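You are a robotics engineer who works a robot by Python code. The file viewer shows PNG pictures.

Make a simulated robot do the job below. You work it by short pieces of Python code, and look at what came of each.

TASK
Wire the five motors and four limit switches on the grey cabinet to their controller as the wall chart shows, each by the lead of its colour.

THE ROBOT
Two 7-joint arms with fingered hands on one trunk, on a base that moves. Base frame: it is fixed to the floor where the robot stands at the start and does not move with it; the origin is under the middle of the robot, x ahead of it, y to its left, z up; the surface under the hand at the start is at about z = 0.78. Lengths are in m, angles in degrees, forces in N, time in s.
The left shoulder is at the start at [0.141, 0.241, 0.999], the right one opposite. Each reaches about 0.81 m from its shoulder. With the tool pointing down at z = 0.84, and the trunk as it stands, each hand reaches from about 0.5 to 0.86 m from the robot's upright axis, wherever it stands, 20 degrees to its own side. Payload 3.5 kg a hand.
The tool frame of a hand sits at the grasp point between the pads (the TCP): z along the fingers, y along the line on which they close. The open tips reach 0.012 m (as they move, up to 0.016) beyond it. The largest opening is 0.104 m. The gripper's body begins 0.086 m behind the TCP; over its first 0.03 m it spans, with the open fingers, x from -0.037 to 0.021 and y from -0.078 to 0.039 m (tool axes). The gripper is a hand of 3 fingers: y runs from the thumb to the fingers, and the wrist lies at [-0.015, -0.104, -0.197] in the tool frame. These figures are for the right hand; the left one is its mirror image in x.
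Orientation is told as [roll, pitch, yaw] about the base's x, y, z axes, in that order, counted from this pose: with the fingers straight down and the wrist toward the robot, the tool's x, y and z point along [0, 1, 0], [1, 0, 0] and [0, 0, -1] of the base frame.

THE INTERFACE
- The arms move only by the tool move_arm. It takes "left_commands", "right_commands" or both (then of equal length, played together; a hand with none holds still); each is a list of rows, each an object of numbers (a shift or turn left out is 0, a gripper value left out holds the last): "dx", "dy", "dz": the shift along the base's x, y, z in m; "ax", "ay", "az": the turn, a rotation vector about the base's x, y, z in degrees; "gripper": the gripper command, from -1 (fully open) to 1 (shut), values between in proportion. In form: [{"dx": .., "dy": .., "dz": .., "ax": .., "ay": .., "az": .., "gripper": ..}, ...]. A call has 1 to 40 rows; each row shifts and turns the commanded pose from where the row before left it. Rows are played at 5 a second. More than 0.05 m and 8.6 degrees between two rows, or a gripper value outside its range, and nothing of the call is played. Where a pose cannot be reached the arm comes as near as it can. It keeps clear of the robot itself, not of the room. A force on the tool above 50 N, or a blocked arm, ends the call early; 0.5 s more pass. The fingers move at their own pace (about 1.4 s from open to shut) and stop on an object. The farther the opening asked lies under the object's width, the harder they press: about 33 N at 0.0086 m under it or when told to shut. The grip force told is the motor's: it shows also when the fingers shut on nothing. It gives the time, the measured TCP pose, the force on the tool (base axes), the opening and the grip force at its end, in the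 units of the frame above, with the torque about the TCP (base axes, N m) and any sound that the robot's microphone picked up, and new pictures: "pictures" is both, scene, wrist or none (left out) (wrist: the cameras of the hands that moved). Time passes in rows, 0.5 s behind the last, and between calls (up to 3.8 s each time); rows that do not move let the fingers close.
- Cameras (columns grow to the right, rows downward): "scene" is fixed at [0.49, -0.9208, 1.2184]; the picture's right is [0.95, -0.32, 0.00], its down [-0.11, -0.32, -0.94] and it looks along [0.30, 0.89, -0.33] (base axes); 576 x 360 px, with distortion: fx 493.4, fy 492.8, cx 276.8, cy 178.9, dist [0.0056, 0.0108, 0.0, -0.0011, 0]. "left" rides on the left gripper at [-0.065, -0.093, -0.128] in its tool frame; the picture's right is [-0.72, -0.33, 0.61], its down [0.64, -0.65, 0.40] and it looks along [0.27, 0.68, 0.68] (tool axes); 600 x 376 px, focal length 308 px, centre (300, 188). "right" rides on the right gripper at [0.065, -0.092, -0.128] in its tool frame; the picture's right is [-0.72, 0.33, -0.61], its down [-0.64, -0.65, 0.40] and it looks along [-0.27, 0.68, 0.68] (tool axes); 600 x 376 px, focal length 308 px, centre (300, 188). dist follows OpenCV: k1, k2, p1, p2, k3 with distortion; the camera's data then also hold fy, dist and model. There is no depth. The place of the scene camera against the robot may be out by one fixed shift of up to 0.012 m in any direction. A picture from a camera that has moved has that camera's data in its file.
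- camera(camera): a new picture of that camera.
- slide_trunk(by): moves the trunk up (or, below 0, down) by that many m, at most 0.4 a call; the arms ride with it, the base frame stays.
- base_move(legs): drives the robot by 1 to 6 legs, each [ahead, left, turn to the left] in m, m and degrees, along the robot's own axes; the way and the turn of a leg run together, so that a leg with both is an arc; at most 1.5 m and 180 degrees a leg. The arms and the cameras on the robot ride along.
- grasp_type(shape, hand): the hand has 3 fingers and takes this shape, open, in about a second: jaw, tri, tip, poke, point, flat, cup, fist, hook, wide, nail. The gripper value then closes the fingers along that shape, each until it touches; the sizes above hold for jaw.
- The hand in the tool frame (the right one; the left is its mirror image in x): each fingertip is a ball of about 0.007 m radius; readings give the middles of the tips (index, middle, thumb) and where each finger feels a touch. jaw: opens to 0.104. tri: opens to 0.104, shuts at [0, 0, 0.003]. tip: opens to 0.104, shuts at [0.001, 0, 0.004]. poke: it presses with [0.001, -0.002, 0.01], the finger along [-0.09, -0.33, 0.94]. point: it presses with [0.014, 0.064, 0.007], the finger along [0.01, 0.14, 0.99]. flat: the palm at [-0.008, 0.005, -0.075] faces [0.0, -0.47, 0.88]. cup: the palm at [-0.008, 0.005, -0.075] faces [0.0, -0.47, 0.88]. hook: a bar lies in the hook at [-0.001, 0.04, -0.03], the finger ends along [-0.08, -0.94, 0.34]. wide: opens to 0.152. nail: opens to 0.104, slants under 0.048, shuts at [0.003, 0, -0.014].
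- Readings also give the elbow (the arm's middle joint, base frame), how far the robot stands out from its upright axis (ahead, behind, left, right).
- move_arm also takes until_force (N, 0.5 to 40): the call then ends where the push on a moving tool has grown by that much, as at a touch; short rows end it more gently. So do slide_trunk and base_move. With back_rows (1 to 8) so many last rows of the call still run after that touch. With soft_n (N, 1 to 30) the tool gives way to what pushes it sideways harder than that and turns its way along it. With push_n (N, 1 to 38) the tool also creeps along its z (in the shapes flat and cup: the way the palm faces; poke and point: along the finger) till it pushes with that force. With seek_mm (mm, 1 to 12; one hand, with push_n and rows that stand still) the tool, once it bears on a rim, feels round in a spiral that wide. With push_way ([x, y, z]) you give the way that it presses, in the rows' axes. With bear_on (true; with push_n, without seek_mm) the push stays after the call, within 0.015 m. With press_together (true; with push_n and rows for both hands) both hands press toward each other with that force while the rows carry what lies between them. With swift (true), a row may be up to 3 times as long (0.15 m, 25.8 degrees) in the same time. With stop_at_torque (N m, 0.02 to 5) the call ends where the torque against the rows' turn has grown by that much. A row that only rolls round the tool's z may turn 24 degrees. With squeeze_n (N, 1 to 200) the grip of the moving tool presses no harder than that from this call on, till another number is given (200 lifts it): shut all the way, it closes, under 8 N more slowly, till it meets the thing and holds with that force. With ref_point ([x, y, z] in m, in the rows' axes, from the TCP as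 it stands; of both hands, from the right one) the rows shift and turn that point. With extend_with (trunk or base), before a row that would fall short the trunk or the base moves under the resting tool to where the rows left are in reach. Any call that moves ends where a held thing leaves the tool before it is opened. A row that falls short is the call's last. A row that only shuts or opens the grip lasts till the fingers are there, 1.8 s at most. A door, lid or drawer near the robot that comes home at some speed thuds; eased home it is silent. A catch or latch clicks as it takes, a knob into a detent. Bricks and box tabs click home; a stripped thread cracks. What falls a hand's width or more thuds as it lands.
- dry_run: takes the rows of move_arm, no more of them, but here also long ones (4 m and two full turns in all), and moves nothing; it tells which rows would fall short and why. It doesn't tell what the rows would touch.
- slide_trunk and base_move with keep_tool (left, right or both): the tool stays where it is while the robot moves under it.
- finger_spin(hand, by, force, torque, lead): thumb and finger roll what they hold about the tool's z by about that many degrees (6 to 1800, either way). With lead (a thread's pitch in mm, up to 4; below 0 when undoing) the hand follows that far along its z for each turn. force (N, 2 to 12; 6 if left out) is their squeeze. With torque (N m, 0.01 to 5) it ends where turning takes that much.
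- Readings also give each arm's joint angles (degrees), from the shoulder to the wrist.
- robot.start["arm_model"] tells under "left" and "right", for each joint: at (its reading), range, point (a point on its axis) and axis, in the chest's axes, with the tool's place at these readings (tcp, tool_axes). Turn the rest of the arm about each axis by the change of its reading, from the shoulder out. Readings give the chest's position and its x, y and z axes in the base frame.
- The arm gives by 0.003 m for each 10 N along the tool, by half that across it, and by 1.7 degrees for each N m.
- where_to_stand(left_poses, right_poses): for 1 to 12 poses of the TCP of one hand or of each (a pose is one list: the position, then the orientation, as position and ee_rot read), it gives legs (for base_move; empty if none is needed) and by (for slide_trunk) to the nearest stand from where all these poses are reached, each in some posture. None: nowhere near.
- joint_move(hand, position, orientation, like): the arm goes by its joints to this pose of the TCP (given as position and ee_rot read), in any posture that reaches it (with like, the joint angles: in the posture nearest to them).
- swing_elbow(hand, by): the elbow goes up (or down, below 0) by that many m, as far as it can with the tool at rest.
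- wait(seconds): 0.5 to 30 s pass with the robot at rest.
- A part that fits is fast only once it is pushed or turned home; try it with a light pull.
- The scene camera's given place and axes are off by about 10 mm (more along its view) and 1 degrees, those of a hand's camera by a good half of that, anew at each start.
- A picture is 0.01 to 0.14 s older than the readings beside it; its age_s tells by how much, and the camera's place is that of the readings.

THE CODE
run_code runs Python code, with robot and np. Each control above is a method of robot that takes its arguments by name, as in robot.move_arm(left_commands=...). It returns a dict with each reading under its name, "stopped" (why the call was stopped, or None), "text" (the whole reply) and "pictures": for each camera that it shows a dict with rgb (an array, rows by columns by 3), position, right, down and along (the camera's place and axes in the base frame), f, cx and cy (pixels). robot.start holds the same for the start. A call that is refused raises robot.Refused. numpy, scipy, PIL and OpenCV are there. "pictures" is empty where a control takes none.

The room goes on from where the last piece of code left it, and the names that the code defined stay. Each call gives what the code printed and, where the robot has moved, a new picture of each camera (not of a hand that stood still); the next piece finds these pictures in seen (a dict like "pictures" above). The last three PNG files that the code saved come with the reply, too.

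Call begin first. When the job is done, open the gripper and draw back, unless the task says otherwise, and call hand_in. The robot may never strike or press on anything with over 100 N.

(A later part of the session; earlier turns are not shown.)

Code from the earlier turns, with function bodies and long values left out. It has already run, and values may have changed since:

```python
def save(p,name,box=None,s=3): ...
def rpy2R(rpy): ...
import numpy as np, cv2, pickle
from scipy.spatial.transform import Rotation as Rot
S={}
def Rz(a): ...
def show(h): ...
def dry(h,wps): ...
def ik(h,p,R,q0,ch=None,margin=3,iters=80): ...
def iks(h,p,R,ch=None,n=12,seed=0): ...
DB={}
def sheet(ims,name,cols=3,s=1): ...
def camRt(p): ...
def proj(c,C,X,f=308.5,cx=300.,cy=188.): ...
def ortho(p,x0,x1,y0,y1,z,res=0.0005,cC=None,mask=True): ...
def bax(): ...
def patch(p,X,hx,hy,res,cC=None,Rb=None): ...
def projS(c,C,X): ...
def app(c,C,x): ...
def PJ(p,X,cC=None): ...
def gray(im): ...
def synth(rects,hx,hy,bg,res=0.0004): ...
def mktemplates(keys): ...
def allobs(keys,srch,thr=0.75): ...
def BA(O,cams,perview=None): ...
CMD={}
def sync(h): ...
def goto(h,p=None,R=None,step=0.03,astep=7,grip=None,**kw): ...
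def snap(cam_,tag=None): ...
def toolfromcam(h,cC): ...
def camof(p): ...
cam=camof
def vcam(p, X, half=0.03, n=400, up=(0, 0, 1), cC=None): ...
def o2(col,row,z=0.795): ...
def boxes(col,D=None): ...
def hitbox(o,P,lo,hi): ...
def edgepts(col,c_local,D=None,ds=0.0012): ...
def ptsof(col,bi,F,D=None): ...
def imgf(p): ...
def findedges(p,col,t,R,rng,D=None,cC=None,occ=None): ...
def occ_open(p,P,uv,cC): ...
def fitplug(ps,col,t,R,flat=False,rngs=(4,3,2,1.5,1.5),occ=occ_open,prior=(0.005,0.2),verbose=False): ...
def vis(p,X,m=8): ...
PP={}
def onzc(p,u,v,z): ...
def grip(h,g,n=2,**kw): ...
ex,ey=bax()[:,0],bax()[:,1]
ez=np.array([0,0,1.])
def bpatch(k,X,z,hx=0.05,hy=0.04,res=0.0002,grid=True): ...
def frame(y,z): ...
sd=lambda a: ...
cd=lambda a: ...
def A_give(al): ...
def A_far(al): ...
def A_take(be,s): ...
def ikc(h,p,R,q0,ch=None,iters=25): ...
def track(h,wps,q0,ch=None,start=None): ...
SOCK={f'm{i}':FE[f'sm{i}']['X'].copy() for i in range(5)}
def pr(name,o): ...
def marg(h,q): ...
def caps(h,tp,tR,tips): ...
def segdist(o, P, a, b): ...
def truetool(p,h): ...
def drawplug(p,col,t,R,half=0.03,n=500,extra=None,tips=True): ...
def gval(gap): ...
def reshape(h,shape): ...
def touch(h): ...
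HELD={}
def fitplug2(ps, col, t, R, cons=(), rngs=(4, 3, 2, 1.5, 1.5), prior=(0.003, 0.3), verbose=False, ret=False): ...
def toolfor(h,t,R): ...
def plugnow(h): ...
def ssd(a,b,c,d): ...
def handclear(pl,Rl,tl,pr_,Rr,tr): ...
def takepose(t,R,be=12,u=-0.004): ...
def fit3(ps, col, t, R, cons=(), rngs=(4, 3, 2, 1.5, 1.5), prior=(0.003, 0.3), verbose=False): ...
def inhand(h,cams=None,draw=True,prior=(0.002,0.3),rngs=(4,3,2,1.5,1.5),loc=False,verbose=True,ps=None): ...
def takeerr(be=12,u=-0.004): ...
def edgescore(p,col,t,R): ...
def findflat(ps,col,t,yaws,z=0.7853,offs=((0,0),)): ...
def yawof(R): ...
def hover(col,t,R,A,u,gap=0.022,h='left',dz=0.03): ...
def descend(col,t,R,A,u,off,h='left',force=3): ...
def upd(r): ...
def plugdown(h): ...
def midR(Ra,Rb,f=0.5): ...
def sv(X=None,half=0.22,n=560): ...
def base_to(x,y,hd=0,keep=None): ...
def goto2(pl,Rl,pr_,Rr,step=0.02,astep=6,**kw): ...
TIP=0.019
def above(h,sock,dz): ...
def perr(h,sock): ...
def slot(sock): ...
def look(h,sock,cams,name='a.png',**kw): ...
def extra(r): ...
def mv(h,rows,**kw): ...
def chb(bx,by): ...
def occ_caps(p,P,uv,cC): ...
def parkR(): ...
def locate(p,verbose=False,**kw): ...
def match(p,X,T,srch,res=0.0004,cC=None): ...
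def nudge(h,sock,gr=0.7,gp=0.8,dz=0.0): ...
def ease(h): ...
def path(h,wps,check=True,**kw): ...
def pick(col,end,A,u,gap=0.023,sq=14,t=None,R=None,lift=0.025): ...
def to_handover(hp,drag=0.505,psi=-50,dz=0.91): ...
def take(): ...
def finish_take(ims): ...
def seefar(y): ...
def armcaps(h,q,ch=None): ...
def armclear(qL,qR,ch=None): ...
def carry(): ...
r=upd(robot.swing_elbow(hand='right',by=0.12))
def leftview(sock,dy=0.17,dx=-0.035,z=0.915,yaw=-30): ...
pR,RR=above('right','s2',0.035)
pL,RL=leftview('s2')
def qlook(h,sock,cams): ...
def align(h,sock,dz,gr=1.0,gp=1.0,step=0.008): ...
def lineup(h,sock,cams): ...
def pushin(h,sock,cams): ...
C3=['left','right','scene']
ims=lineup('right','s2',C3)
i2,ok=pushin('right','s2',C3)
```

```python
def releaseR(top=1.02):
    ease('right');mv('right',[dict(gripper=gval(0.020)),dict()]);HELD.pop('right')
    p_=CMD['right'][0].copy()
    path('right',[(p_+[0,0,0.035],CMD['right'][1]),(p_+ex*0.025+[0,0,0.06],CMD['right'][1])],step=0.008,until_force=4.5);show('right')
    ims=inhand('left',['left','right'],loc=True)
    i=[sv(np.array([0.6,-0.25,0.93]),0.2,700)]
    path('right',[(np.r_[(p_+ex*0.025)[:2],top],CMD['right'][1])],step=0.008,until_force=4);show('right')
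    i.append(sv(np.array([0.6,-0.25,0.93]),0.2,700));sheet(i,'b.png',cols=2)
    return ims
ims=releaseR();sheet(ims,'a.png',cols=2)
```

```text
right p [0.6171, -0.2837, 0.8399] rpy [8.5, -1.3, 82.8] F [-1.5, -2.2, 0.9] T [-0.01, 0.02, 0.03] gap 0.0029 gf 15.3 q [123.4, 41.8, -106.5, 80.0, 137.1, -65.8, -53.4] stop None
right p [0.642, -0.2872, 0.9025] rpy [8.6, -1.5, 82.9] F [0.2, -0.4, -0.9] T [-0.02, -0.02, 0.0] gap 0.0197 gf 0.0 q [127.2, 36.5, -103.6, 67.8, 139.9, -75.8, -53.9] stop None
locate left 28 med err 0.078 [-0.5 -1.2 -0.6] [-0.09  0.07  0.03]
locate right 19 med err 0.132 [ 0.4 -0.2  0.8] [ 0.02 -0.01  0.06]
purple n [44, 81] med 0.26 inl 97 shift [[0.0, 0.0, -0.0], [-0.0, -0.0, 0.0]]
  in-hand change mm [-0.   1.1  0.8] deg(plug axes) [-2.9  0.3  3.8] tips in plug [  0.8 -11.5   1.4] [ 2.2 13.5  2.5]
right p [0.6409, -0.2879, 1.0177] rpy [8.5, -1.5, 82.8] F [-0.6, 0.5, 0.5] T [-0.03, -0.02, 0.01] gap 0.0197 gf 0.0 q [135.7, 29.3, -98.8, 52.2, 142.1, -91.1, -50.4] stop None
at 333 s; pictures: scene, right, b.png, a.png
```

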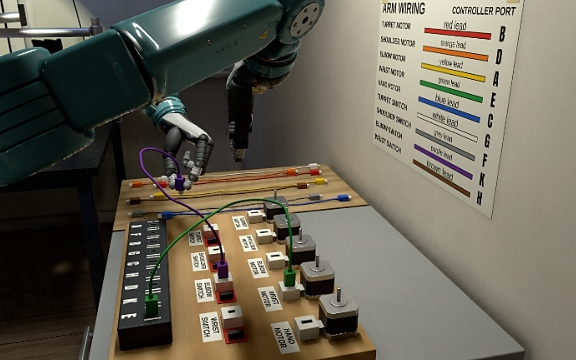

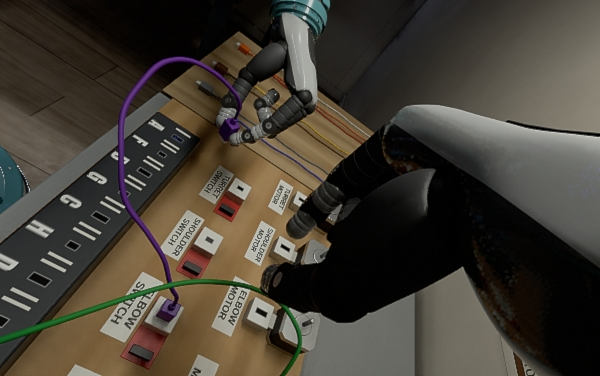

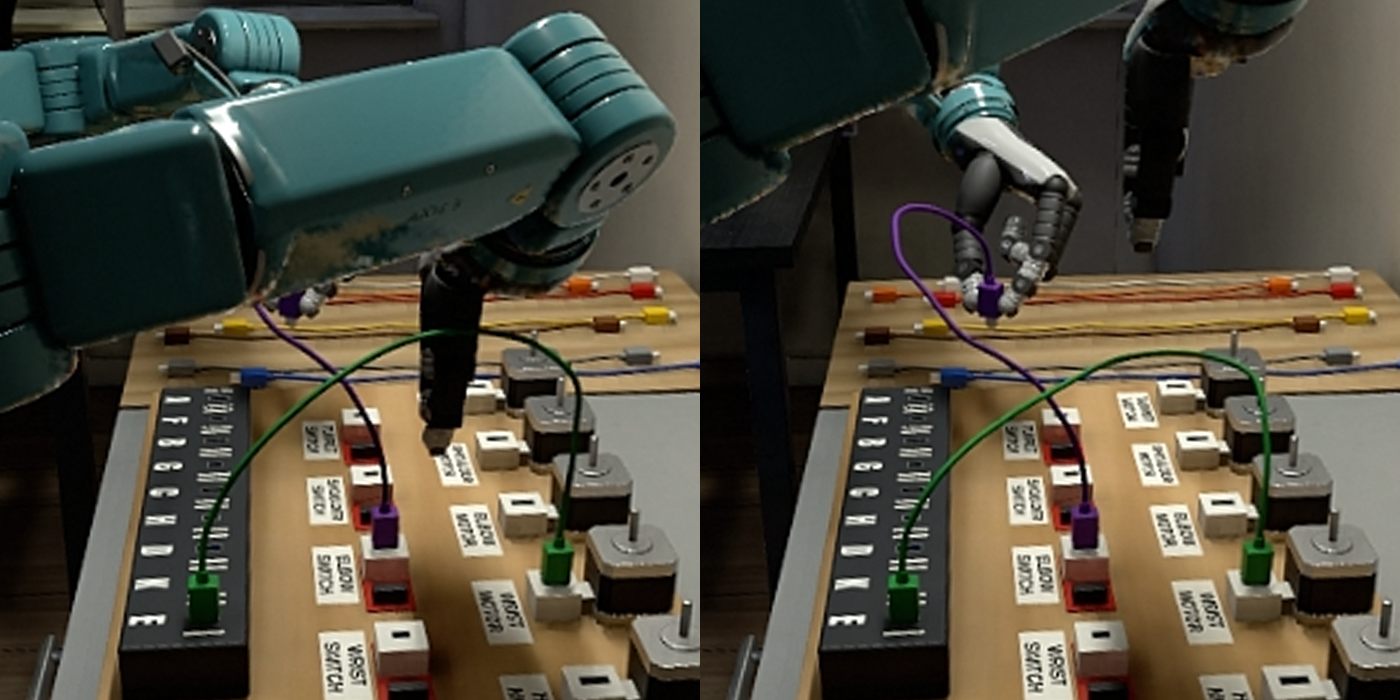

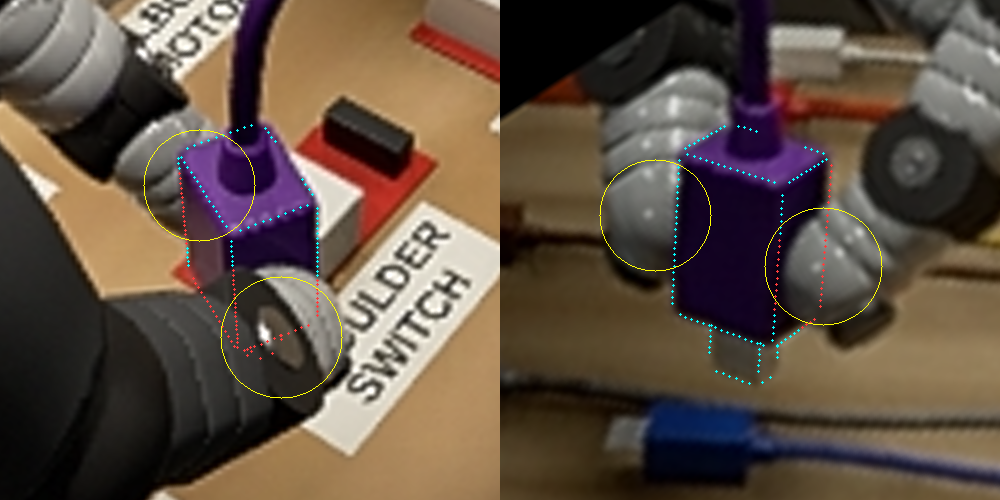

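```python
def park():
    p_,R_=CMD['right'];pp,Rp_=parkR()
    w=[(np.array([min(p_[0],pp[0]+0.17),min(pp[1]+0.06,p_[1]),max(p_[2],1.03)]),midR(R_,Rp_)),(pp+[0,0,0.07],Rp_),(pp,Rp_)]
    path('right',w);show('right')
def toport(port,by=None,via=None):
    base_to(0.0,SOCK[port][1]+0.11 if by is None else by,keep='left')
    mv('left',[dict(gripper=1.0),dict(),dict()],squeeze_n=30);show('left')
    pE,RE=above('left',port,0.025)
    w=(via or [])+[(pE+ey*0.07+[0,0,0.025],RE),(pE,RE)]
    path('left',w,step=0.015);upd(robot.wait(seconds=0.5));show('left')
    sheet([sv(np.array([0.6,-0.25,0.93]),0.2,700)],'b.png',cols=1)
    return look('left',port,['left','scene'])
park();ims=toport('K');sheet(ims,'a.png',cols=2)
```

```text
right p [0.4237, -0.6007, 0.9174] rpy [-0.2, 0.0, 0.2] F [0.5, 0.0, 0.3] T [0.0, -0.01, 0.02] gap 0.0197 gf 0.0 q [143.4, 112.5, -89.7, 125.0, 89.6, -87.5, 12.3] stop None
base [0.0013, -0.2276, 0.0] None
left p [0.5816, -0.1192, 0.9151] rpy [-41.1, -3.3, -32.7] F [0.0, 0.0, -1.1] T [0.01, -0.04, -0.04] gap 0.012 gf 13.5 q [97.8, 49.9, -66.3, 96.9, 111.6, -56.6, 20.4] stop None
left p [0.5087, -0.3296, 0.88] rpy [-41.0, -6.6, -5.9] F [0.0, 0.0, -0.7] T [0.0, 0.0, 0.02] gap 0.0119 gf 13.6 q [100.7, 20.6, -79.4, 123.9, 36.8, -70.1, 112.5] stop None
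locate left 6 med err 0.088 [-0.6 -1.7  0. ] [-0.01  0.07  0.  ]
purple n [49, 91] med 0.41 inl 102 shift [[-0.0, -0.0, -0.0], [0.0, 0.0, 0.1]]
  in-hand change mm [-0.1 -1.5 -0.4] deg(plug axes) [-0.2 -0.2 -4.9] tips in plug [  2.  -11.5   0.5] [ 1.9 14.2  1.5]
  tongue tip vs K (ex,ey,z) mm [-1.3 -0.8 25.6] tilt deg [-0.  -4.7 -0. ]
at 348 s; pictures: scene, right, left, b.png, a.png
```

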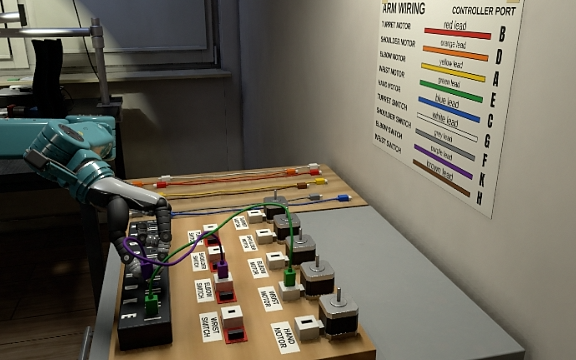

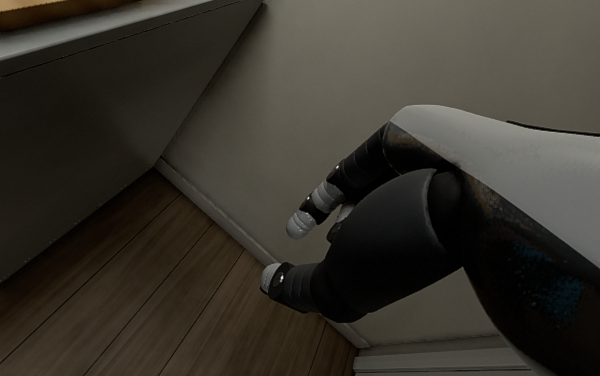

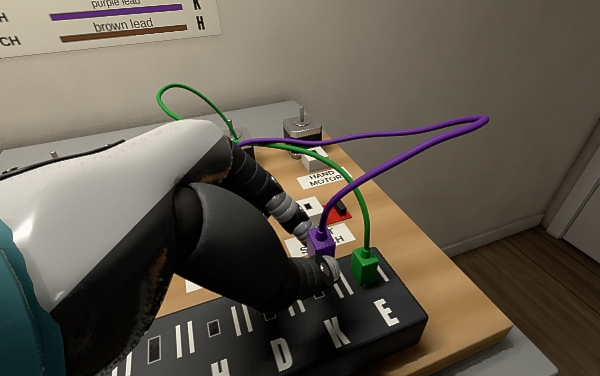

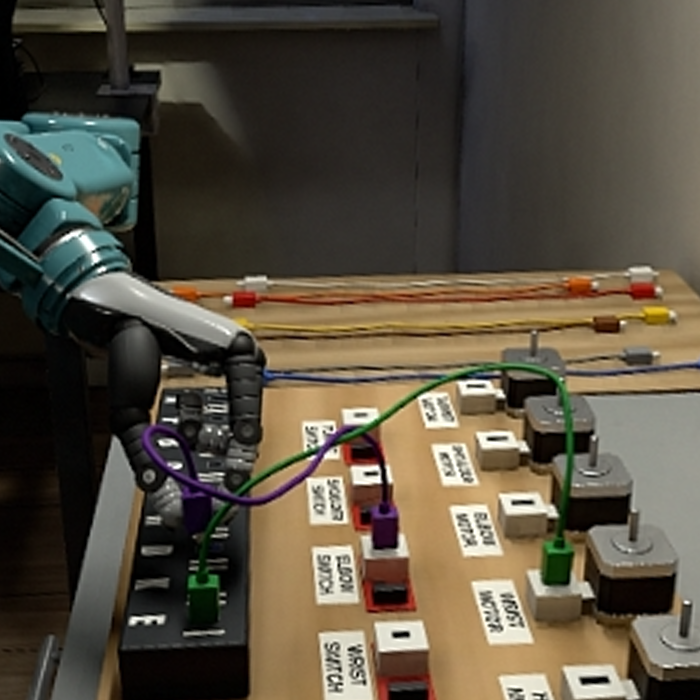

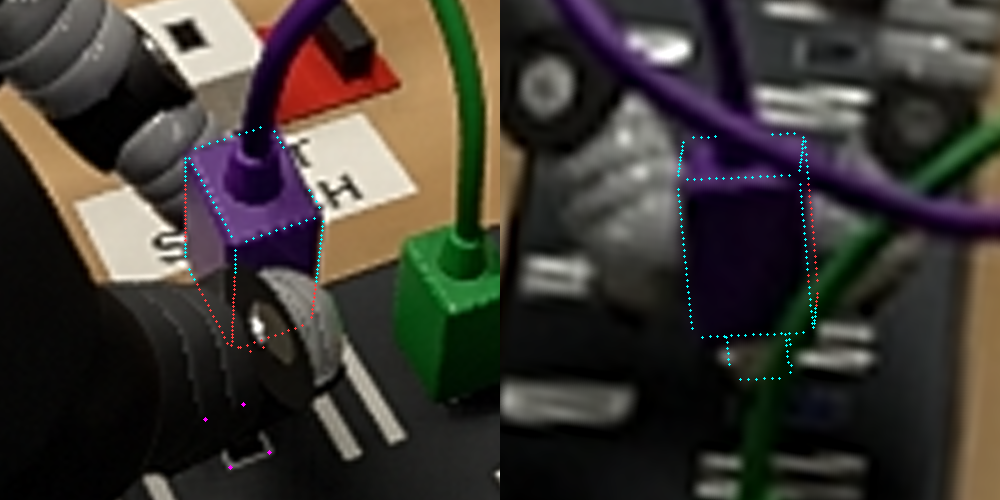

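```python
C2=['left','scene']
ims=lineup('left','K',C2);i2,ok=pushin('left','K',C2);sheet(ims+i2,'a.png',cols=4)
```

```text
loc ['left'] shift 0.0001  tongue tip vs K (ex,ey,z) mm [ 0.7 -0.3  8.2] tilt deg [-0.4 -0.6  0.8]
   loc ['left'] shift 0.0  tongue tip vs K (ex,ey,z) mm [1.2 0.4 0.8] tilt deg [-0.  -0.5  0.2]
   loc ['left'] shift 0.0  tongue tip vs K (ex,ey,z) mm [-0.   1.3  3.3] tilt deg [ 0.2 -1.6 -1.3]
   loc ['left'] shift 0.0  tongue tip vs K (ex,ey,z) mm [ 0.1 -0.9  3. ] tilt deg [-0.  -2.7 -0.7]
   loc ['left'] shift 0.0  tongue tip vs K (ex,ey,z) mm [-0.5 -0.8  2.8] tilt deg [ 0.   0.  -0.6]
   loc ['left'] shift 0.0001  tongue tip vs K (ex,ey,z) mm [ 0.3 -0.3  2.5] tilt deg [ 0.1 -1.  -0.4]
left p [0.5122, -0.3294, 0.8529] rpy [-41.3, -0.6, -5.1] F [0.1, 0.2, 0.3] T [-0.02, 0.04, 0.01] gap 0.01 gf 29.6 q [97.9, 20.9, -80.2, 120.8, 39.7, -67.7, 112.3] stop stopped in row 10 (left hand): the force on the tool changed by as much as was asked; the commanded pose now lies on the row's line, as far along as the tool got
   loc ['left'] shift 0.0002  tongue tip vs K (ex,ey,z) mm [-2.2  1.1 -1.2] tilt deg [2.9 6.1 1.7]
left p [0.5105, -0.3299, 0.8475] rpy [-43.0, -4.3, -6.4] F [-1.2, 3.5, 13.9] T [-0.06, 0.08, -0.03] gap 0.0103 gf 30.4 q [95.0, 22.5, -81.0, 122.2, 33.4, -64.6, 111.8] stop None
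   loc ['left'] shift 0.0001  tongue tip vs K (ex,ey,z) mm [-1.   0.1 -6. ] tilt deg [0.8 3.7 1.8]
no snap
at 361 s; pictures: scene, left, a.png
```

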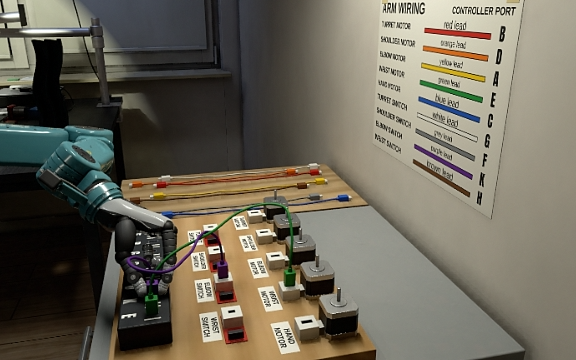

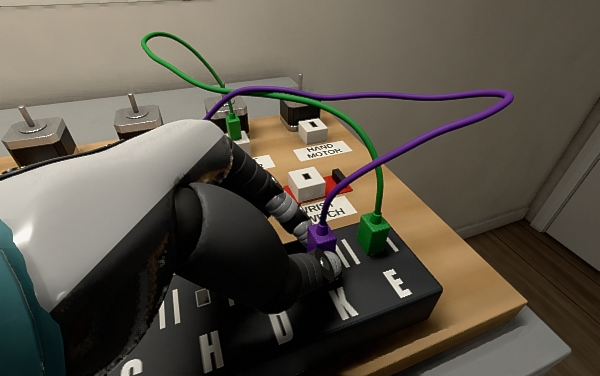

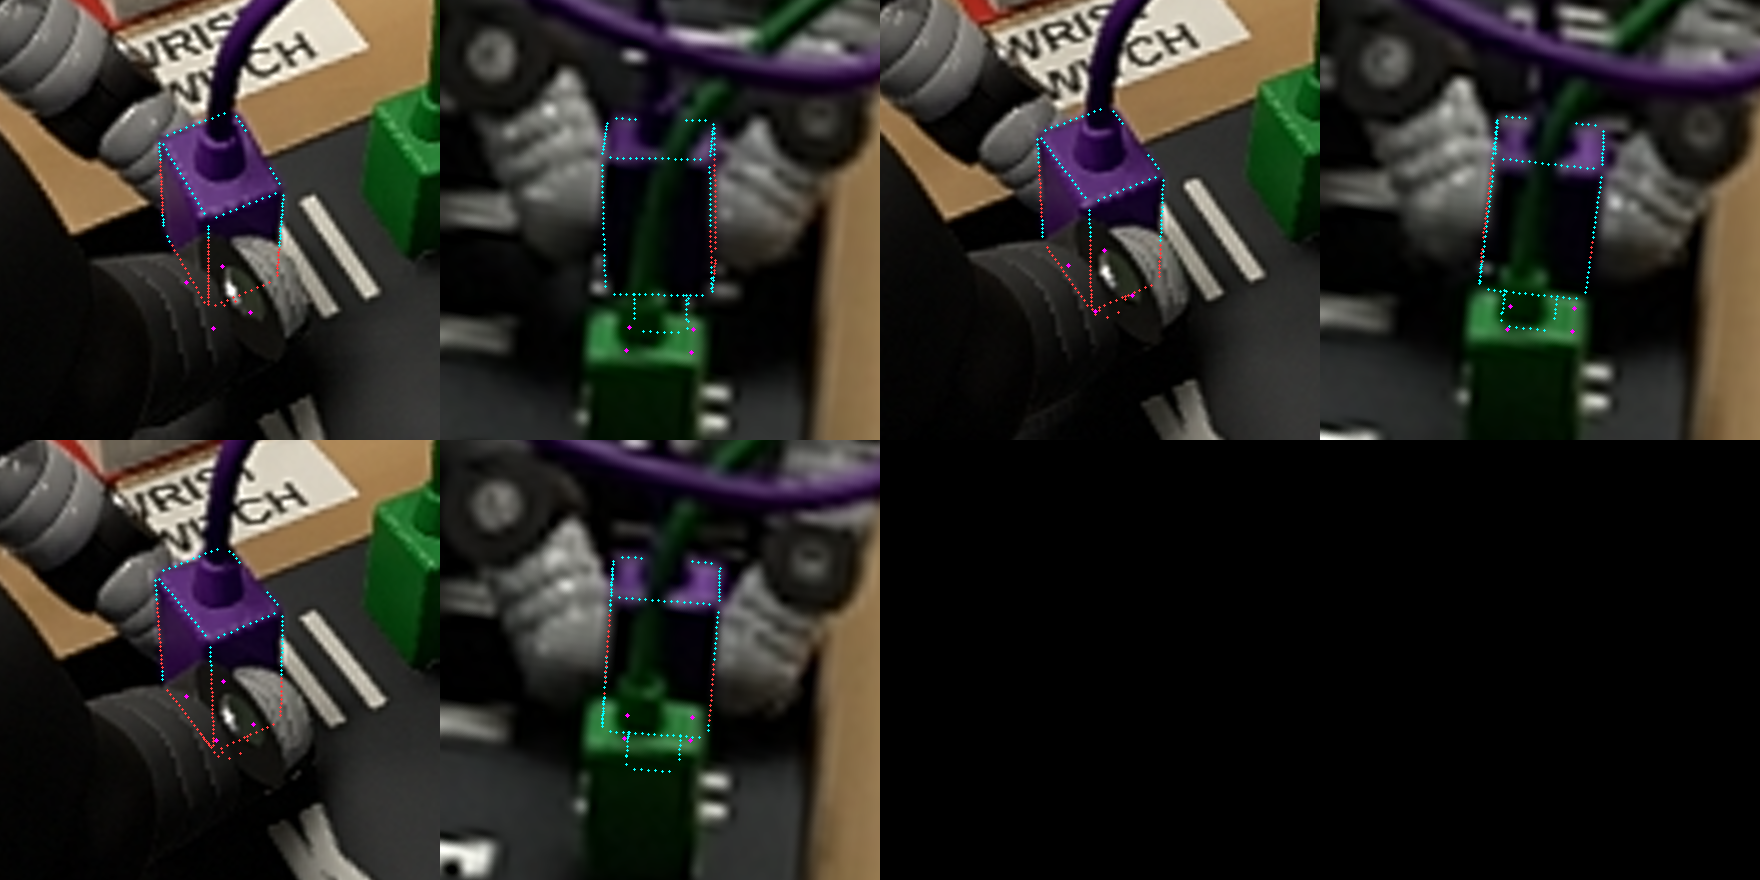

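```python
upd(robot.wait(seconds=0.5));print(touch('left'),S['left_fingertips'],S['left_mean force'])
t,R,tt,tR=HELD['left']['last']
print([(tt+tR@np.array(v)).round(4) for v in S['left_fingertips']],[(R.T@(tt+tR@np.array(v)-t)*1000).round(1) for v in S['left_fingertips']])
print([None if v is None else (tt+tR@np.array(v)).round(4) for v in touch('left')])
```

```text
[[-0.0011, 0.0075, 0.0028], None, [-0.0017, -0.0083, 0.0041]] [[-0.0009, 0.0117, 0.0042], [0.0095, -0.002, -0.0591], [-0.0026, -0.0117, 0.0015]] [-2.41, 1.95, 13.85]
[array([ 0.5226, -0.3341,  0.8462]), array([ 0.5117, -0.2816,  0.8841]), array([ 0.4992, -0.3308,  0.8476])] [array([  2.7, -11.2,   0.4]), array([-33.5,   4.3,  52.8]), array([ 2.8, 12.3,  2.6])]
[array([ 0.5184, -0.3328,  0.847 ]), None, array([ 0.5027, -0.3324,  0.8453])]
at 362 s; pictures: scene
```

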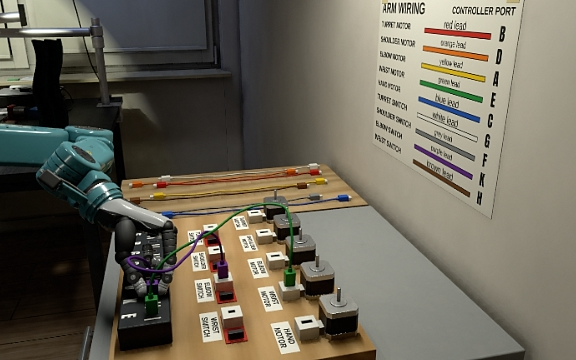

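```python
def regrip(h,sock,cams,up=0.006,gap=0.020,sq=30):
    ease(h);t,R=HELD[h]['last'][:2]
    mv(h,[dict(gripper=gval(gap)),dict()]);mv(h,[dict(dz=up/3)]*3+[dict()]);mv(h,[dict(gripper=1.0),dict(),dict()],squeeze_n=sq);show(h)
    p=snap(h);locate(p);tt,tR=truetool(p,h);HELD[h]['t']=tR.T@(t-tt);HELD[h]['R']=tR.T@R
    return look(h,sock,cams)
ims=regrip('left','K',C2)
nudge('left','K',0.7,0.5);show('left')
r=mv('left',[dict(dz=-0.001)]*10,until_force=15);show('left')
ims+=look('left','K',C2);sheet(ims,'a.png',cols=4)
```

```text
left p [0.51, -0.3296, 0.8495] rpy [-42.7, -3.9, -6.2] F [-2.0, 1.4, 1.3] T [0.01, 0.06, 0.03] gap 0.0098 gf 29.7 q [95.4, 22.0, -80.7, 122.1, 34.3, -65.4, 111.7] stop None
left p [0.5113, -0.3316, 0.8538] rpy [-42.6, -3.8, -6.3] F [-0.7, 0.6, 0.0] T [0.02, 0.05, 0.01] gap 0.0087 gf 30.3 q [96.0, 21.8, -80.2, 122.1, 35.2, -65.9, 111.5] stop None
locate left 9 med err 0.105 [-1.1 -0.1  0.1] [-0.04 -0.06  0.02]
purple n [36, 64] med 0.33 inl 80 shift [[0.0, -0.0, -0.0], [-0.0, 0.0, 0.0]]
  in-hand change mm [-0.1 -1.2 -0.1] deg(plug axes) [ 3.  -2.9 -2.7] tips in plug [ -4.1 -11.1   1. ] [-1.  12.2  1.5]
  tongue tip vs K (ex,ey,z) mm [-1.3  1.1 -6. ] tilt deg [ 3.6  1.1 -1.4]
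left p [0.5116, -0.3313, 0.8537] rpy [-44.8, -4.9, -5.1] F [-3.5, -0.1, -0.8] T [-0.03, 0.06, -0.05] gap 0.0089 gf 29.9 q [94.0, 22.5, -79.9, 123.1, 31.6, -65.2, 113.4] stop None
  extra {'heard': 'snap'}
left p [0.5123, -0.3304, 0.8513] rpy [-45.3, -5.3, -5.2] F [-2.4, 2.0, 9.5] T [0.01, 0.06, 0.02] gap 0.0089 gf 30.1 q [93.5, 22.9, -80.6, 123.2, 30.1, -64.3, 114.0] stop None
locate left 9 med err 0.088 [-0.8  0.3  0.2] [-0.05  0.06 -0.03]
purple n [30, 65] med 0.28 inl 63 shift [[-0.0, -0.0, -0.0], [0.0, 0.0, 0.0]]
  in-hand change mm [-0.5 -0.9 -0.3] deg(plug axes) [-6.2 -1.5  7.3] tips in plug [ -5.  -11.5  -0. ] [-0.8 11.4  1.3]
  tongue tip vs K (ex,ey,z) mm [-3.4  1.2 -8.7] tilt deg [2.5 7.  5.9]
at 370 s; pictures: scene, left, a.png
```

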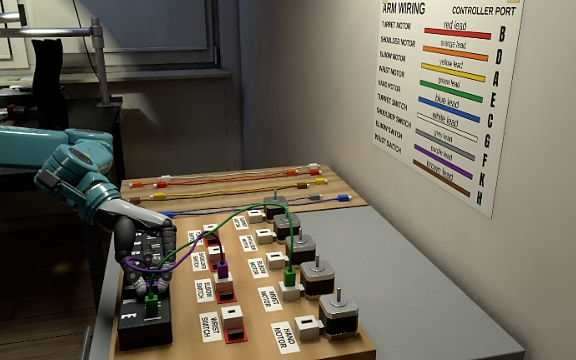

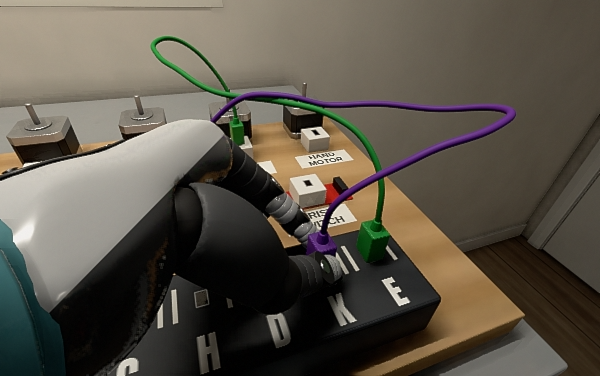

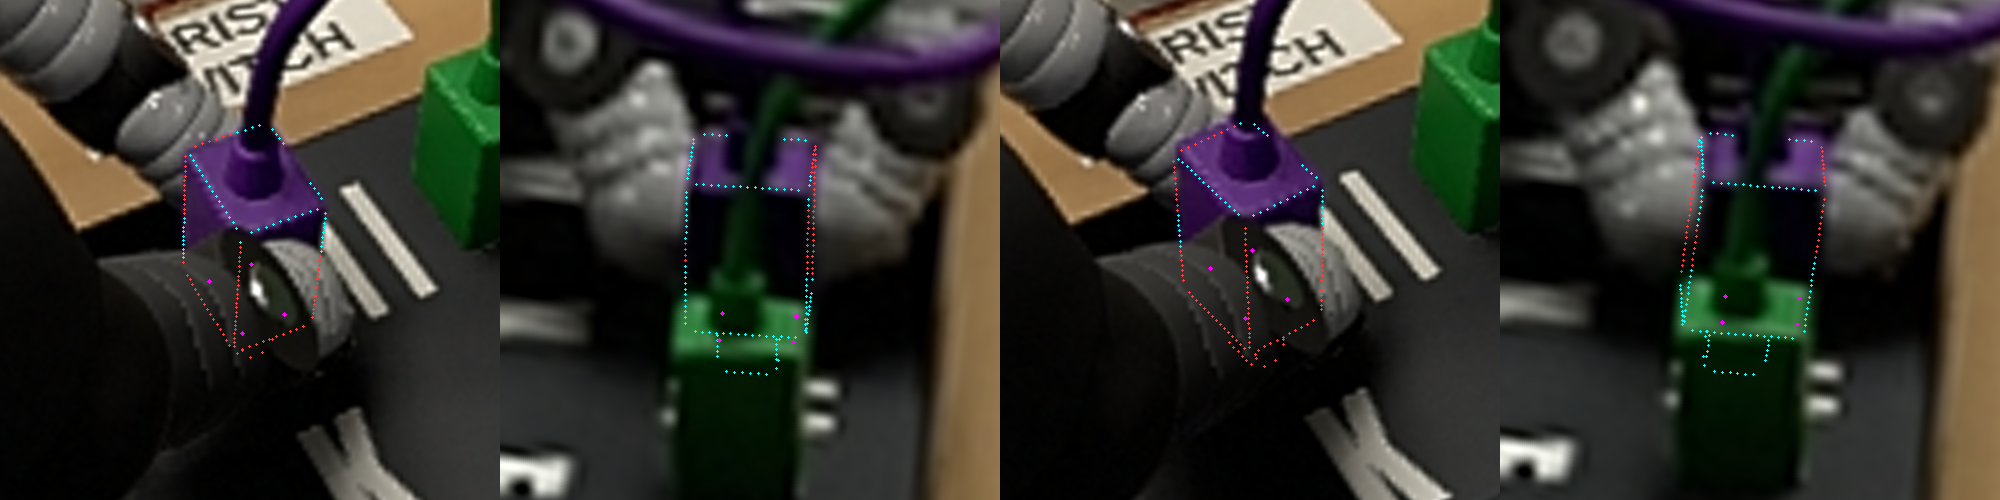

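```python
SEATED={'m3':'green','E':'green','s2':'purple','K':'purple'}
RUP=np.array([-ez,ex,np.cross(-ez,ex)]).T
_occ=occ_caps
CURSOCK=[None]
def occ_caps(p,P,uv,cC):
    o=_occ(p,P,uv,cC);c=P.mean(0) if len(P) else np.zeros(3)
    for n in SEATED:
        t=SOCK[n]+0.011*ez
        if np.linalg.norm((t-c)[:2])<0.012:continue
        oL=(cC[0]-t)@RUP;PL_=(P-t)@RUP
        o|=hitbox(oL,PL_,np.array([-0.012,-0.009,-0.007]),np.array([0.011,0.009,0.007]))|(segdist(cC[0],P,t+0.011*ez,t+0.025*ez)<0.0035)
    return o
def releaseL():
    ease('left');mv('left',[dict(gripper=gval(0.024)),dict()]);HELD.pop('left')
    p_,R_=CMD['left'];p_=p_.copy()
    path('left',[(p_+ey*0.025+ez*0.012,R_)],step=0.008,until_force=5)
    path('left',[(p_+ey*0.07+ez*0.04-ex*0.01,R_)],step=0.015,until_force=5);upd(robot.wait(seconds=0.5));show('left')
def checkseat(names,cams=('left','scene'),ps=None):
    if ps is None:
        ps=[snap(c) for c in cams]
        for p in ps:
            if p['cam']!='scene':locate(p)
    ims=[]
    for n in names:
        t0=SOCK[n]+0.011*ez;pp=[p for p in ps if vis(p,t0)]
        if not pp:continue
        t,R,D,inl=fit3(pp,SEATED[n],t0,RUP,prior=(0.002,0.03),rngs=(2.5,2,1.5))
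        print(n,SEATED[n],'offset mm',(bax().T@(t-t0)*1000).round(1),'tilt',(bax().T@Rot.from_matrix(R@RUP.T).as_rotvec(degrees=True)).round(1),'inl',inl)
        ims+=[drawplug(p,SEATED[n],t0,RUP,n=360,tips=False) for p in pp]
    return ims
releaseL();ims=checkseat(['K','E','s2','m3']);sheet(ims,'a.png',cols=4)
```

```text
left p [0.5119, -0.3304, 0.8508] rpy [-45.0, -5.0, -5.0] F [-1.5, 0.4, 2.0] T [-0.01, 0.0, 0.01] gap 0.0089 gf 30.2 q [93.8, 22.8, -80.4, 123.4, 30.6, -65.0, 114.0] stop None
left p [0.5084, -0.2605, 0.8902] rpy [-44.9, -5.0, -5.0] F [-0.5, 0.5, 0.2] T [-0.02, 0.02, 0.01] gap 0.0249 gf 0.1 q [98.7, 36.7, -75.8, 132.2, 42.2, -62.6, 110.1] stop None
K purple offset mm [ 0.   0.1 -0.3] tilt [-0.4  0.1 -0.3] inl 131
E green offset mm [-0.1  0.1 -0.4] tilt [-0.6  0.2 -1.2] inl 180
s2 purple offset mm [-0.2 -0.1  0.4] tilt [ 0.1 -1.  -0.4] inl 88
m3 green offset mm [ 0.8  0.4 -0.2] tilt [-0.7  1.2  1.9] inl 157
at 377 s; pictures: scene, left, a.png
```

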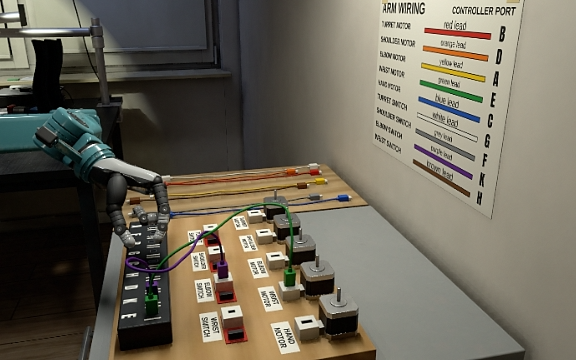

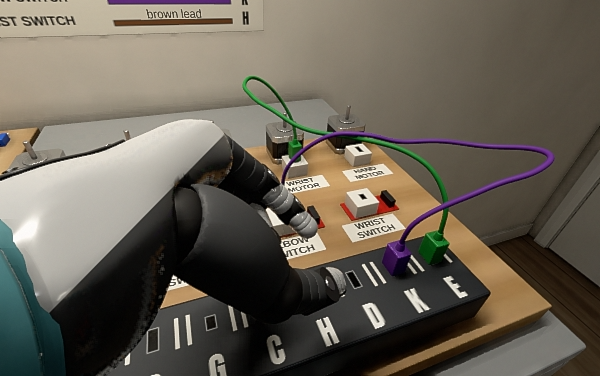

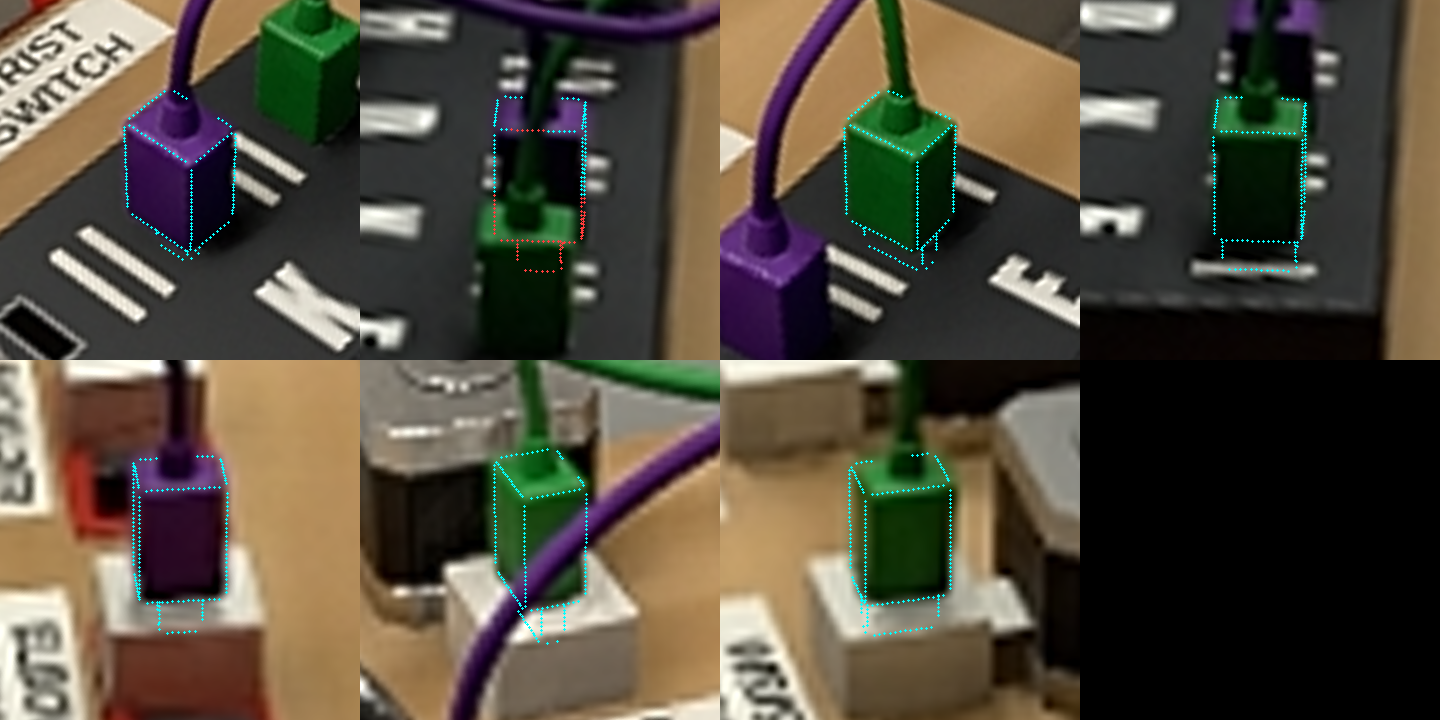

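```python
def tri2(obs):
    A=np.zeros((3,3));b=np.zeros(3);L=[]
    for p,u,v in obs:
        o=cam(p)[0];d=onzc(p,u,v,o[2]-1)-o;d/=np.linalg.norm(d);M=np.eye(3)-np.outer(d,d);A+=M;b+=M@o;L.append((o,M))
    X=np.linalg.solve(A,b);return X,[round(float(np.linalg.norm(M@(X-o))),4) for o,M in L]
pl_,ps_=snap('left'),snap('scene')
print(tri2([(pl_,552,158),(ps_,135,269)]),tri2([(pl_,248,78),(ps_,275,204)]))
p_,R_=CMD['left'];path('left',[(p_+ey*0.12+ez*0.05,R_)])
path('right',[(CMD['right'][0]+[0,0,0.10],rpy2R([0,-15,0]))]);show('right')
base_to(-0.01,0.16);show('left');show('right')
def topick(col):
    t,R=PP[col,'n'];p_=CMD['left'][0]
    path('left',[(np.array([0.54,(p_[1]+t[1])/2,0.93]),rpy2R([0,0,-50])),(t+[0,0,0.07],R@A_give(38))])
    return pick(col,'n',A_give(38),0.003)
ims=topick('orange');sheet(ims,'a.png')
```

```text
(array([ 0.4925, -0.4171,  0.9279]), [0.0016, 0.0016]) (array([ 0.6978, -0.2823,  0.9265]), [0.0001, 0.0001])
right p [0.3992, -0.7081, 1.0179] rpy [0.2, -14.9, 0.1] F [0.4, 0.4, -0.7] T [-0.02, 0.02, 0.0] gap 0.0197 gf 0.0 q [150.3, 109.9, -77.0, 122.5, 94.7, -90.2, 13.2] stop None
base [-0.0108, 0.1586, 0.2] None
left p [0.5045, 0.2462, 0.9397] rpy [-44.9, -5.0, -5.0] F [0.1, -0.2, 0.4] T [0.0, -0.01, 0.0] gap 0.0249 gf 0.0 q [102.2, 61.8, -69.6, 133.6, 68.0, -49.9, 88.8] stop None
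right p [0.389, -0.3228, 1.0168] rpy [0.2, -14.9, 0.2] F [-0.1, -0.3, -0.2] T [0.01, 0.02, 0.01] gap 0.0197 gf 0.1 q [150.3, 109.9, -77.1, 122.5, 94.7, -90.2, 13.2] stop None
orange n [123] med 0.29
flat-prev [ 0.9 -2.3  0. ] yaw 175.1 free-flat [ 0.2 -0.1 -0.1] true-cmd [-0.5 -0.5 -2.1]
left p [0.5088, 0.2717, 0.7911] rpy [38.0, -0.1, -95.0] F [-0.4, 0.1, 0.2] T [-0.02, -0.01, -0.02] gap 0.0227 gf 0.1 q [95.4, 59.2, -83.2, 133.6, 60.3, -43.1, -25.8] stop None
None
tips z [np.float64(0.7885), np.float64(0.7887)]
left p [0.5087, 0.272, 0.7912] rpy [38.0, -0.1, -95.0] F [-0.9, 1.1, 1.1] T [0.03, 0.01, 0.0] gap 0.011 gf 6.0 q [95.3, 59.3, -83.1, 133.6, 60.4, -43.1, -25.8] stop None
left p [0.509, 0.2703, 0.8165] rpy [38.0, -0.1, -95.0] F [0.6, 0.3, -0.2] T [0.02, 0.02, -0.03] gap 0.0109 gf 6.3 q [98.5, 59.0, -81.2, 134.1, 65.0, -45.5, -26.2] stop None
[[-0.0005, 0.0057, 0.0043], None, [-0.0001, -0.0084, 0.0036]]
orange n [85] med 0.25 inl 62 shift [[0.0, -0.0, -0.0]]
  in-hand change mm [-0.7 -1.3 -1.5] deg(plug axes) [-1.2 -0.6  1.2] tips in plug [ 0.5 12.4  1.6] [  0.  -13.6   2.6]
at 395 s; pictures: scene, right, left, a.png
```

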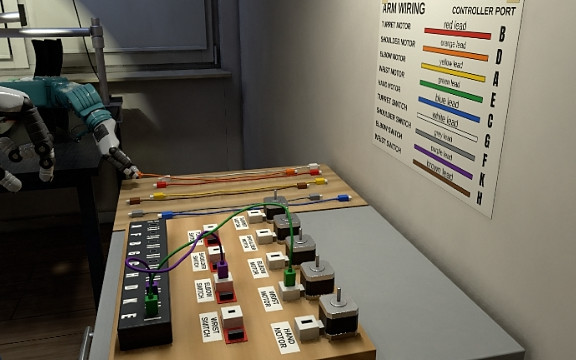

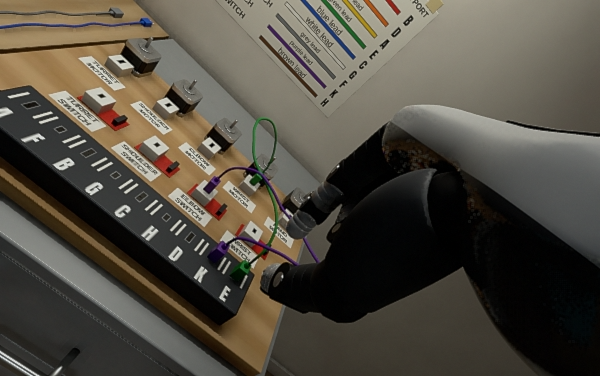

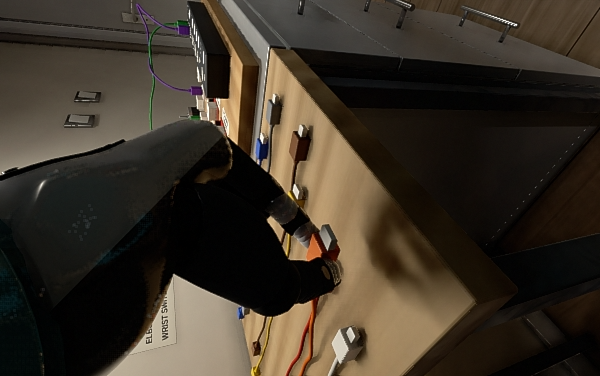

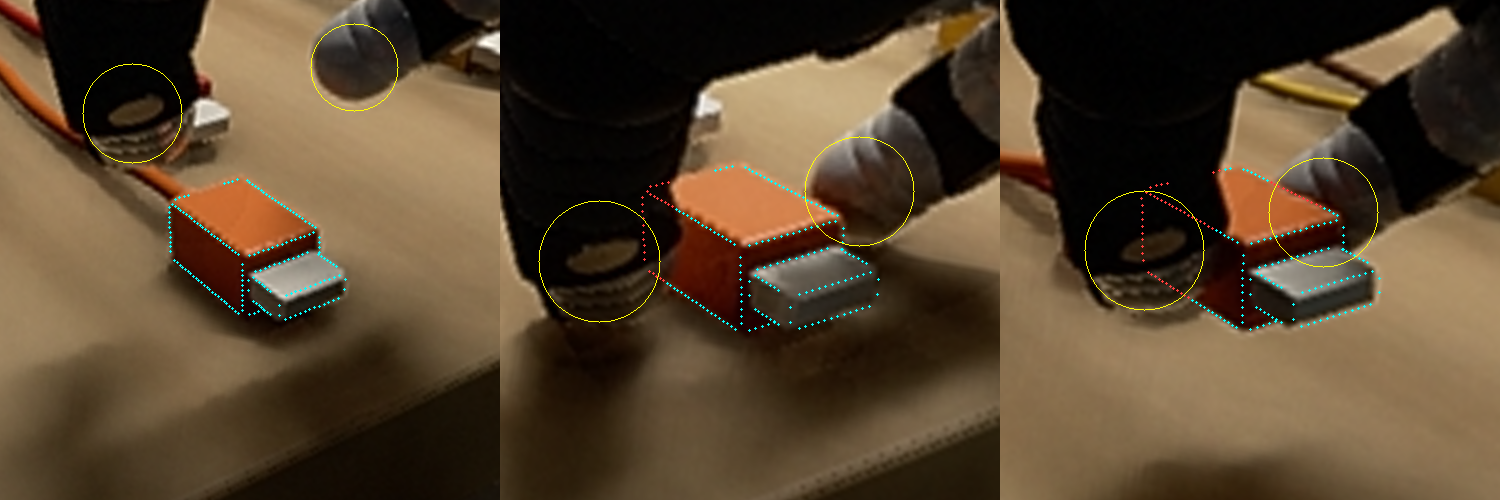

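```python
for z in(0.70,0.75,0.80):print(z,[onzc(DB['s0'],u,v,z).round(3) for u,v in((98,170),(0,180),(122,104))])
print('leg foot',onzc(DB['s0'],100,300,0.0))
p=snap('right');save(p,'a.png',s=1.5)
print(S['stands out'],S['left_elbow'])
```

```text
0.7 [array([0.401, 0.699, 0.7  ]), array([0.116, 0.694, 0.7  ]), array([0.496, 1.851, 0.7  ])]
0.75 [array([0.411, 0.538, 0.75 ]), array([0.154, 0.533, 0.75 ]), array([0.497, 1.575, 0.75 ])]
0.8 [array([0.421, 0.377, 0.8  ]), array([0.193, 0.373, 0.8  ]), array([0.497, 1.3  , 0.8  ])]
leg foot [0.315  1.0623 0.    ]
[0.537, 0.24, 0.548, 0.593] [0.3078, 0.6427, 0.966]
at 395 s; pictures: a.png
```

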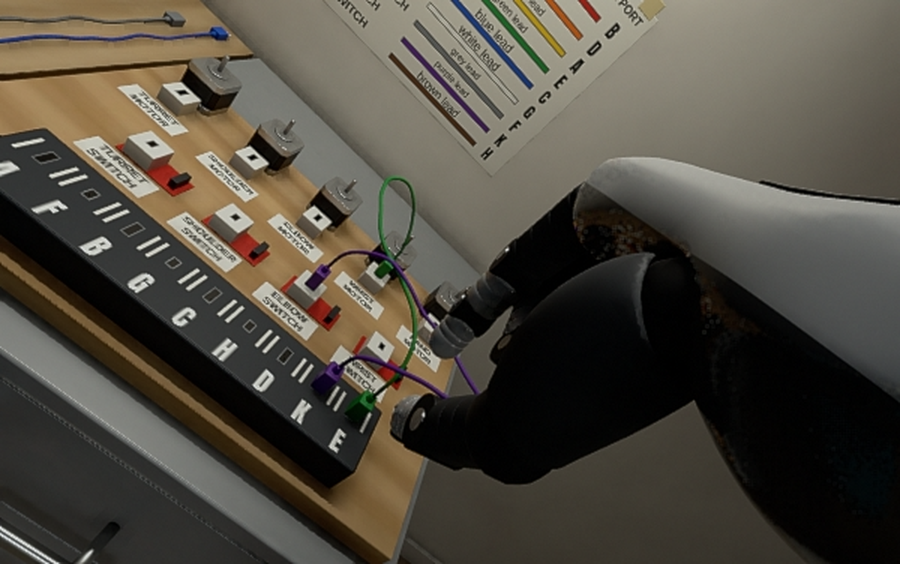

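```python
def take():
    pr_,Rr=takeerr()
    goto('right',pr_-Rr[:,2]*0.018-Rr[:,0]*0.008,Rr,step=0.01);upd(robot.wait(seconds=0.5));ims=inhand('left',['left','right']);p2,R2=takeerr()
    pr_=0.35*pr_+0.65*p2;Rr=midR(Rr,R2)
    r=goto('right',pr_,Rr,step=0.004,until_force=3);upd(robot.wait(seconds=0.5))
    ims=inhand('left',['left','right']);p3,R3=takeerr();e=p3-CMD['right'][0];print('err',e*1000)
    if r['stopped'] or np.linalg.norm(e)>0.005: sheet(ims,'a.png',cols=2);raise RuntimeError('approach')
    if np.linalg.norm(e)>0.0015:
        goto('right',CMD['right'][0]+0.5*e,step=0.002);ims=inhand('left',['left','right']);takeerr()
    return finish_take(ims)
ims=to_handover([0.525,0.26,0.93],drag=0.495,dz=0.92)
ims=take();sheet(ims,'a.png',cols=4)
```

```text
left p [0.5225, 0.2598, 0.9346] rpy [38.6, -1.0, -141.2] F [0.4, 1.4, 0.1] T [0.0, -0.03, -0.01] gap 0.0109 gf 6.0 q [105.2, 46.4, -64.6, 99.7, 128.9, -76.1, -98.9] stop None
right p [0.5231, 0.1959, 0.9331] rpy [35.0, 89.8, -27.1] F [0.1, 0.7, -0.3] T [0.01, -0.01, -0.02] gap 0.0225 gf 0.0 q [110.9, 27.0, -83.9, 80.4, 138.1, -74.0, 111.4] stop None
elbow [0.4127, -0.1926, 1.0052]
orange n [81, 78] med 0.29 inl 132 shift [[0.5, -0.2, -0.2], [-0.8, 0.2, 0.2]]
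  in-hand change mm [-0.1 -0.2  0.1] deg(plug axes) [ 2.1 -3.   0.2] tips in plug [ 0.6 12.7  1.3] [  0.1 -13.3   3.2]
  right tips in plug [-44.8  41.9 -14.4] [-43.4  42.9  24.8]
orange n [87, 65] med 0.24 inl 128 shift [[0.4, 0.1, -0.3], [-0.4, -0.1, 0.3]]
  in-hand change mm [ 0.1 -0.2 -0.6] deg(plug axes) [-1.8  1.7  0.5] tips in plug [ 0.3 12.8  1.2] [ -0.4 -13.2   2.3]
  right tips in plug [-19.9  11.6 -21.1] [-21.9  10.   18.1]
orange n [86, 51] med 0.2 inl 117 shift [[0.3, -0.2, -0.4], [-0.4, 0.2, 1.0]]
  in-hand change mm [0.  0.2 0.5] deg(plug axes) [ 0.3 -0.9 -0.1] tips in plug [ 0.7 12.6  1.5] [  0.  -13.4   2.7]
  right tips in plug [ -4.8  -1.2 -18.5] [-5.5 -1.8 20.8]
err [-1.9218  0.3781 -0.6077]
orange n [86, 51] med 0.23 inl 113 shift [[0.5, -0.2, -0.4], [-0.9, 0.3, 0.6]]
  in-hand change mm [0.1 0.2 0.2] deg(plug axes) [-0.1  0.1  0. ] tips in plug [ 0.9 12.4  1.7] [  0.2 -13.6   2.8]
  right tips in plug [ -3.6  -0.4 -18.8] [-4.3 -1.  20.5]
right p [0.5298, 0.2536, 0.929] rpy [-147.4, 87.7, 151.0] F [-1.3, -1.2, 0.9] T [-0.04, -0.01, 0.01] gap 0.005 gf 14.6 q [110.6, 16.5, -84.9, 71.1, 139.6, -72.6, 111.0] stop None
[[0.0029, 0.0043, 0.0041], None, [-0.0006, -0.008, 0.0037]]
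right p [0.5298, 0.2538, 0.929] rpy [-148.3, 87.7, 150.1] F [-1.4, 0.7, -0.8] T [0.01, 0.0, 0.0] gap 0.0037 gf 15.2 q [110.6, 16.4, -84.9, 71.1, 139.6, -72.6, 111.0] stop None
orange n [96, 17] med 0.26 inl 100 shift [[-0.4, -0.3, 0.3], [0.3, 0.4, -0.5]]
  in-hand change mm [ 0.5 -2.1 -2.4] deg(plug axes) [ 3.9  0.1 -2.6] tips in plug [-1.4 -5.8 -9.8] [-3.  -4.2 10.5]
at 418 s; pictures: scene, right, left, b.png, a.png
```

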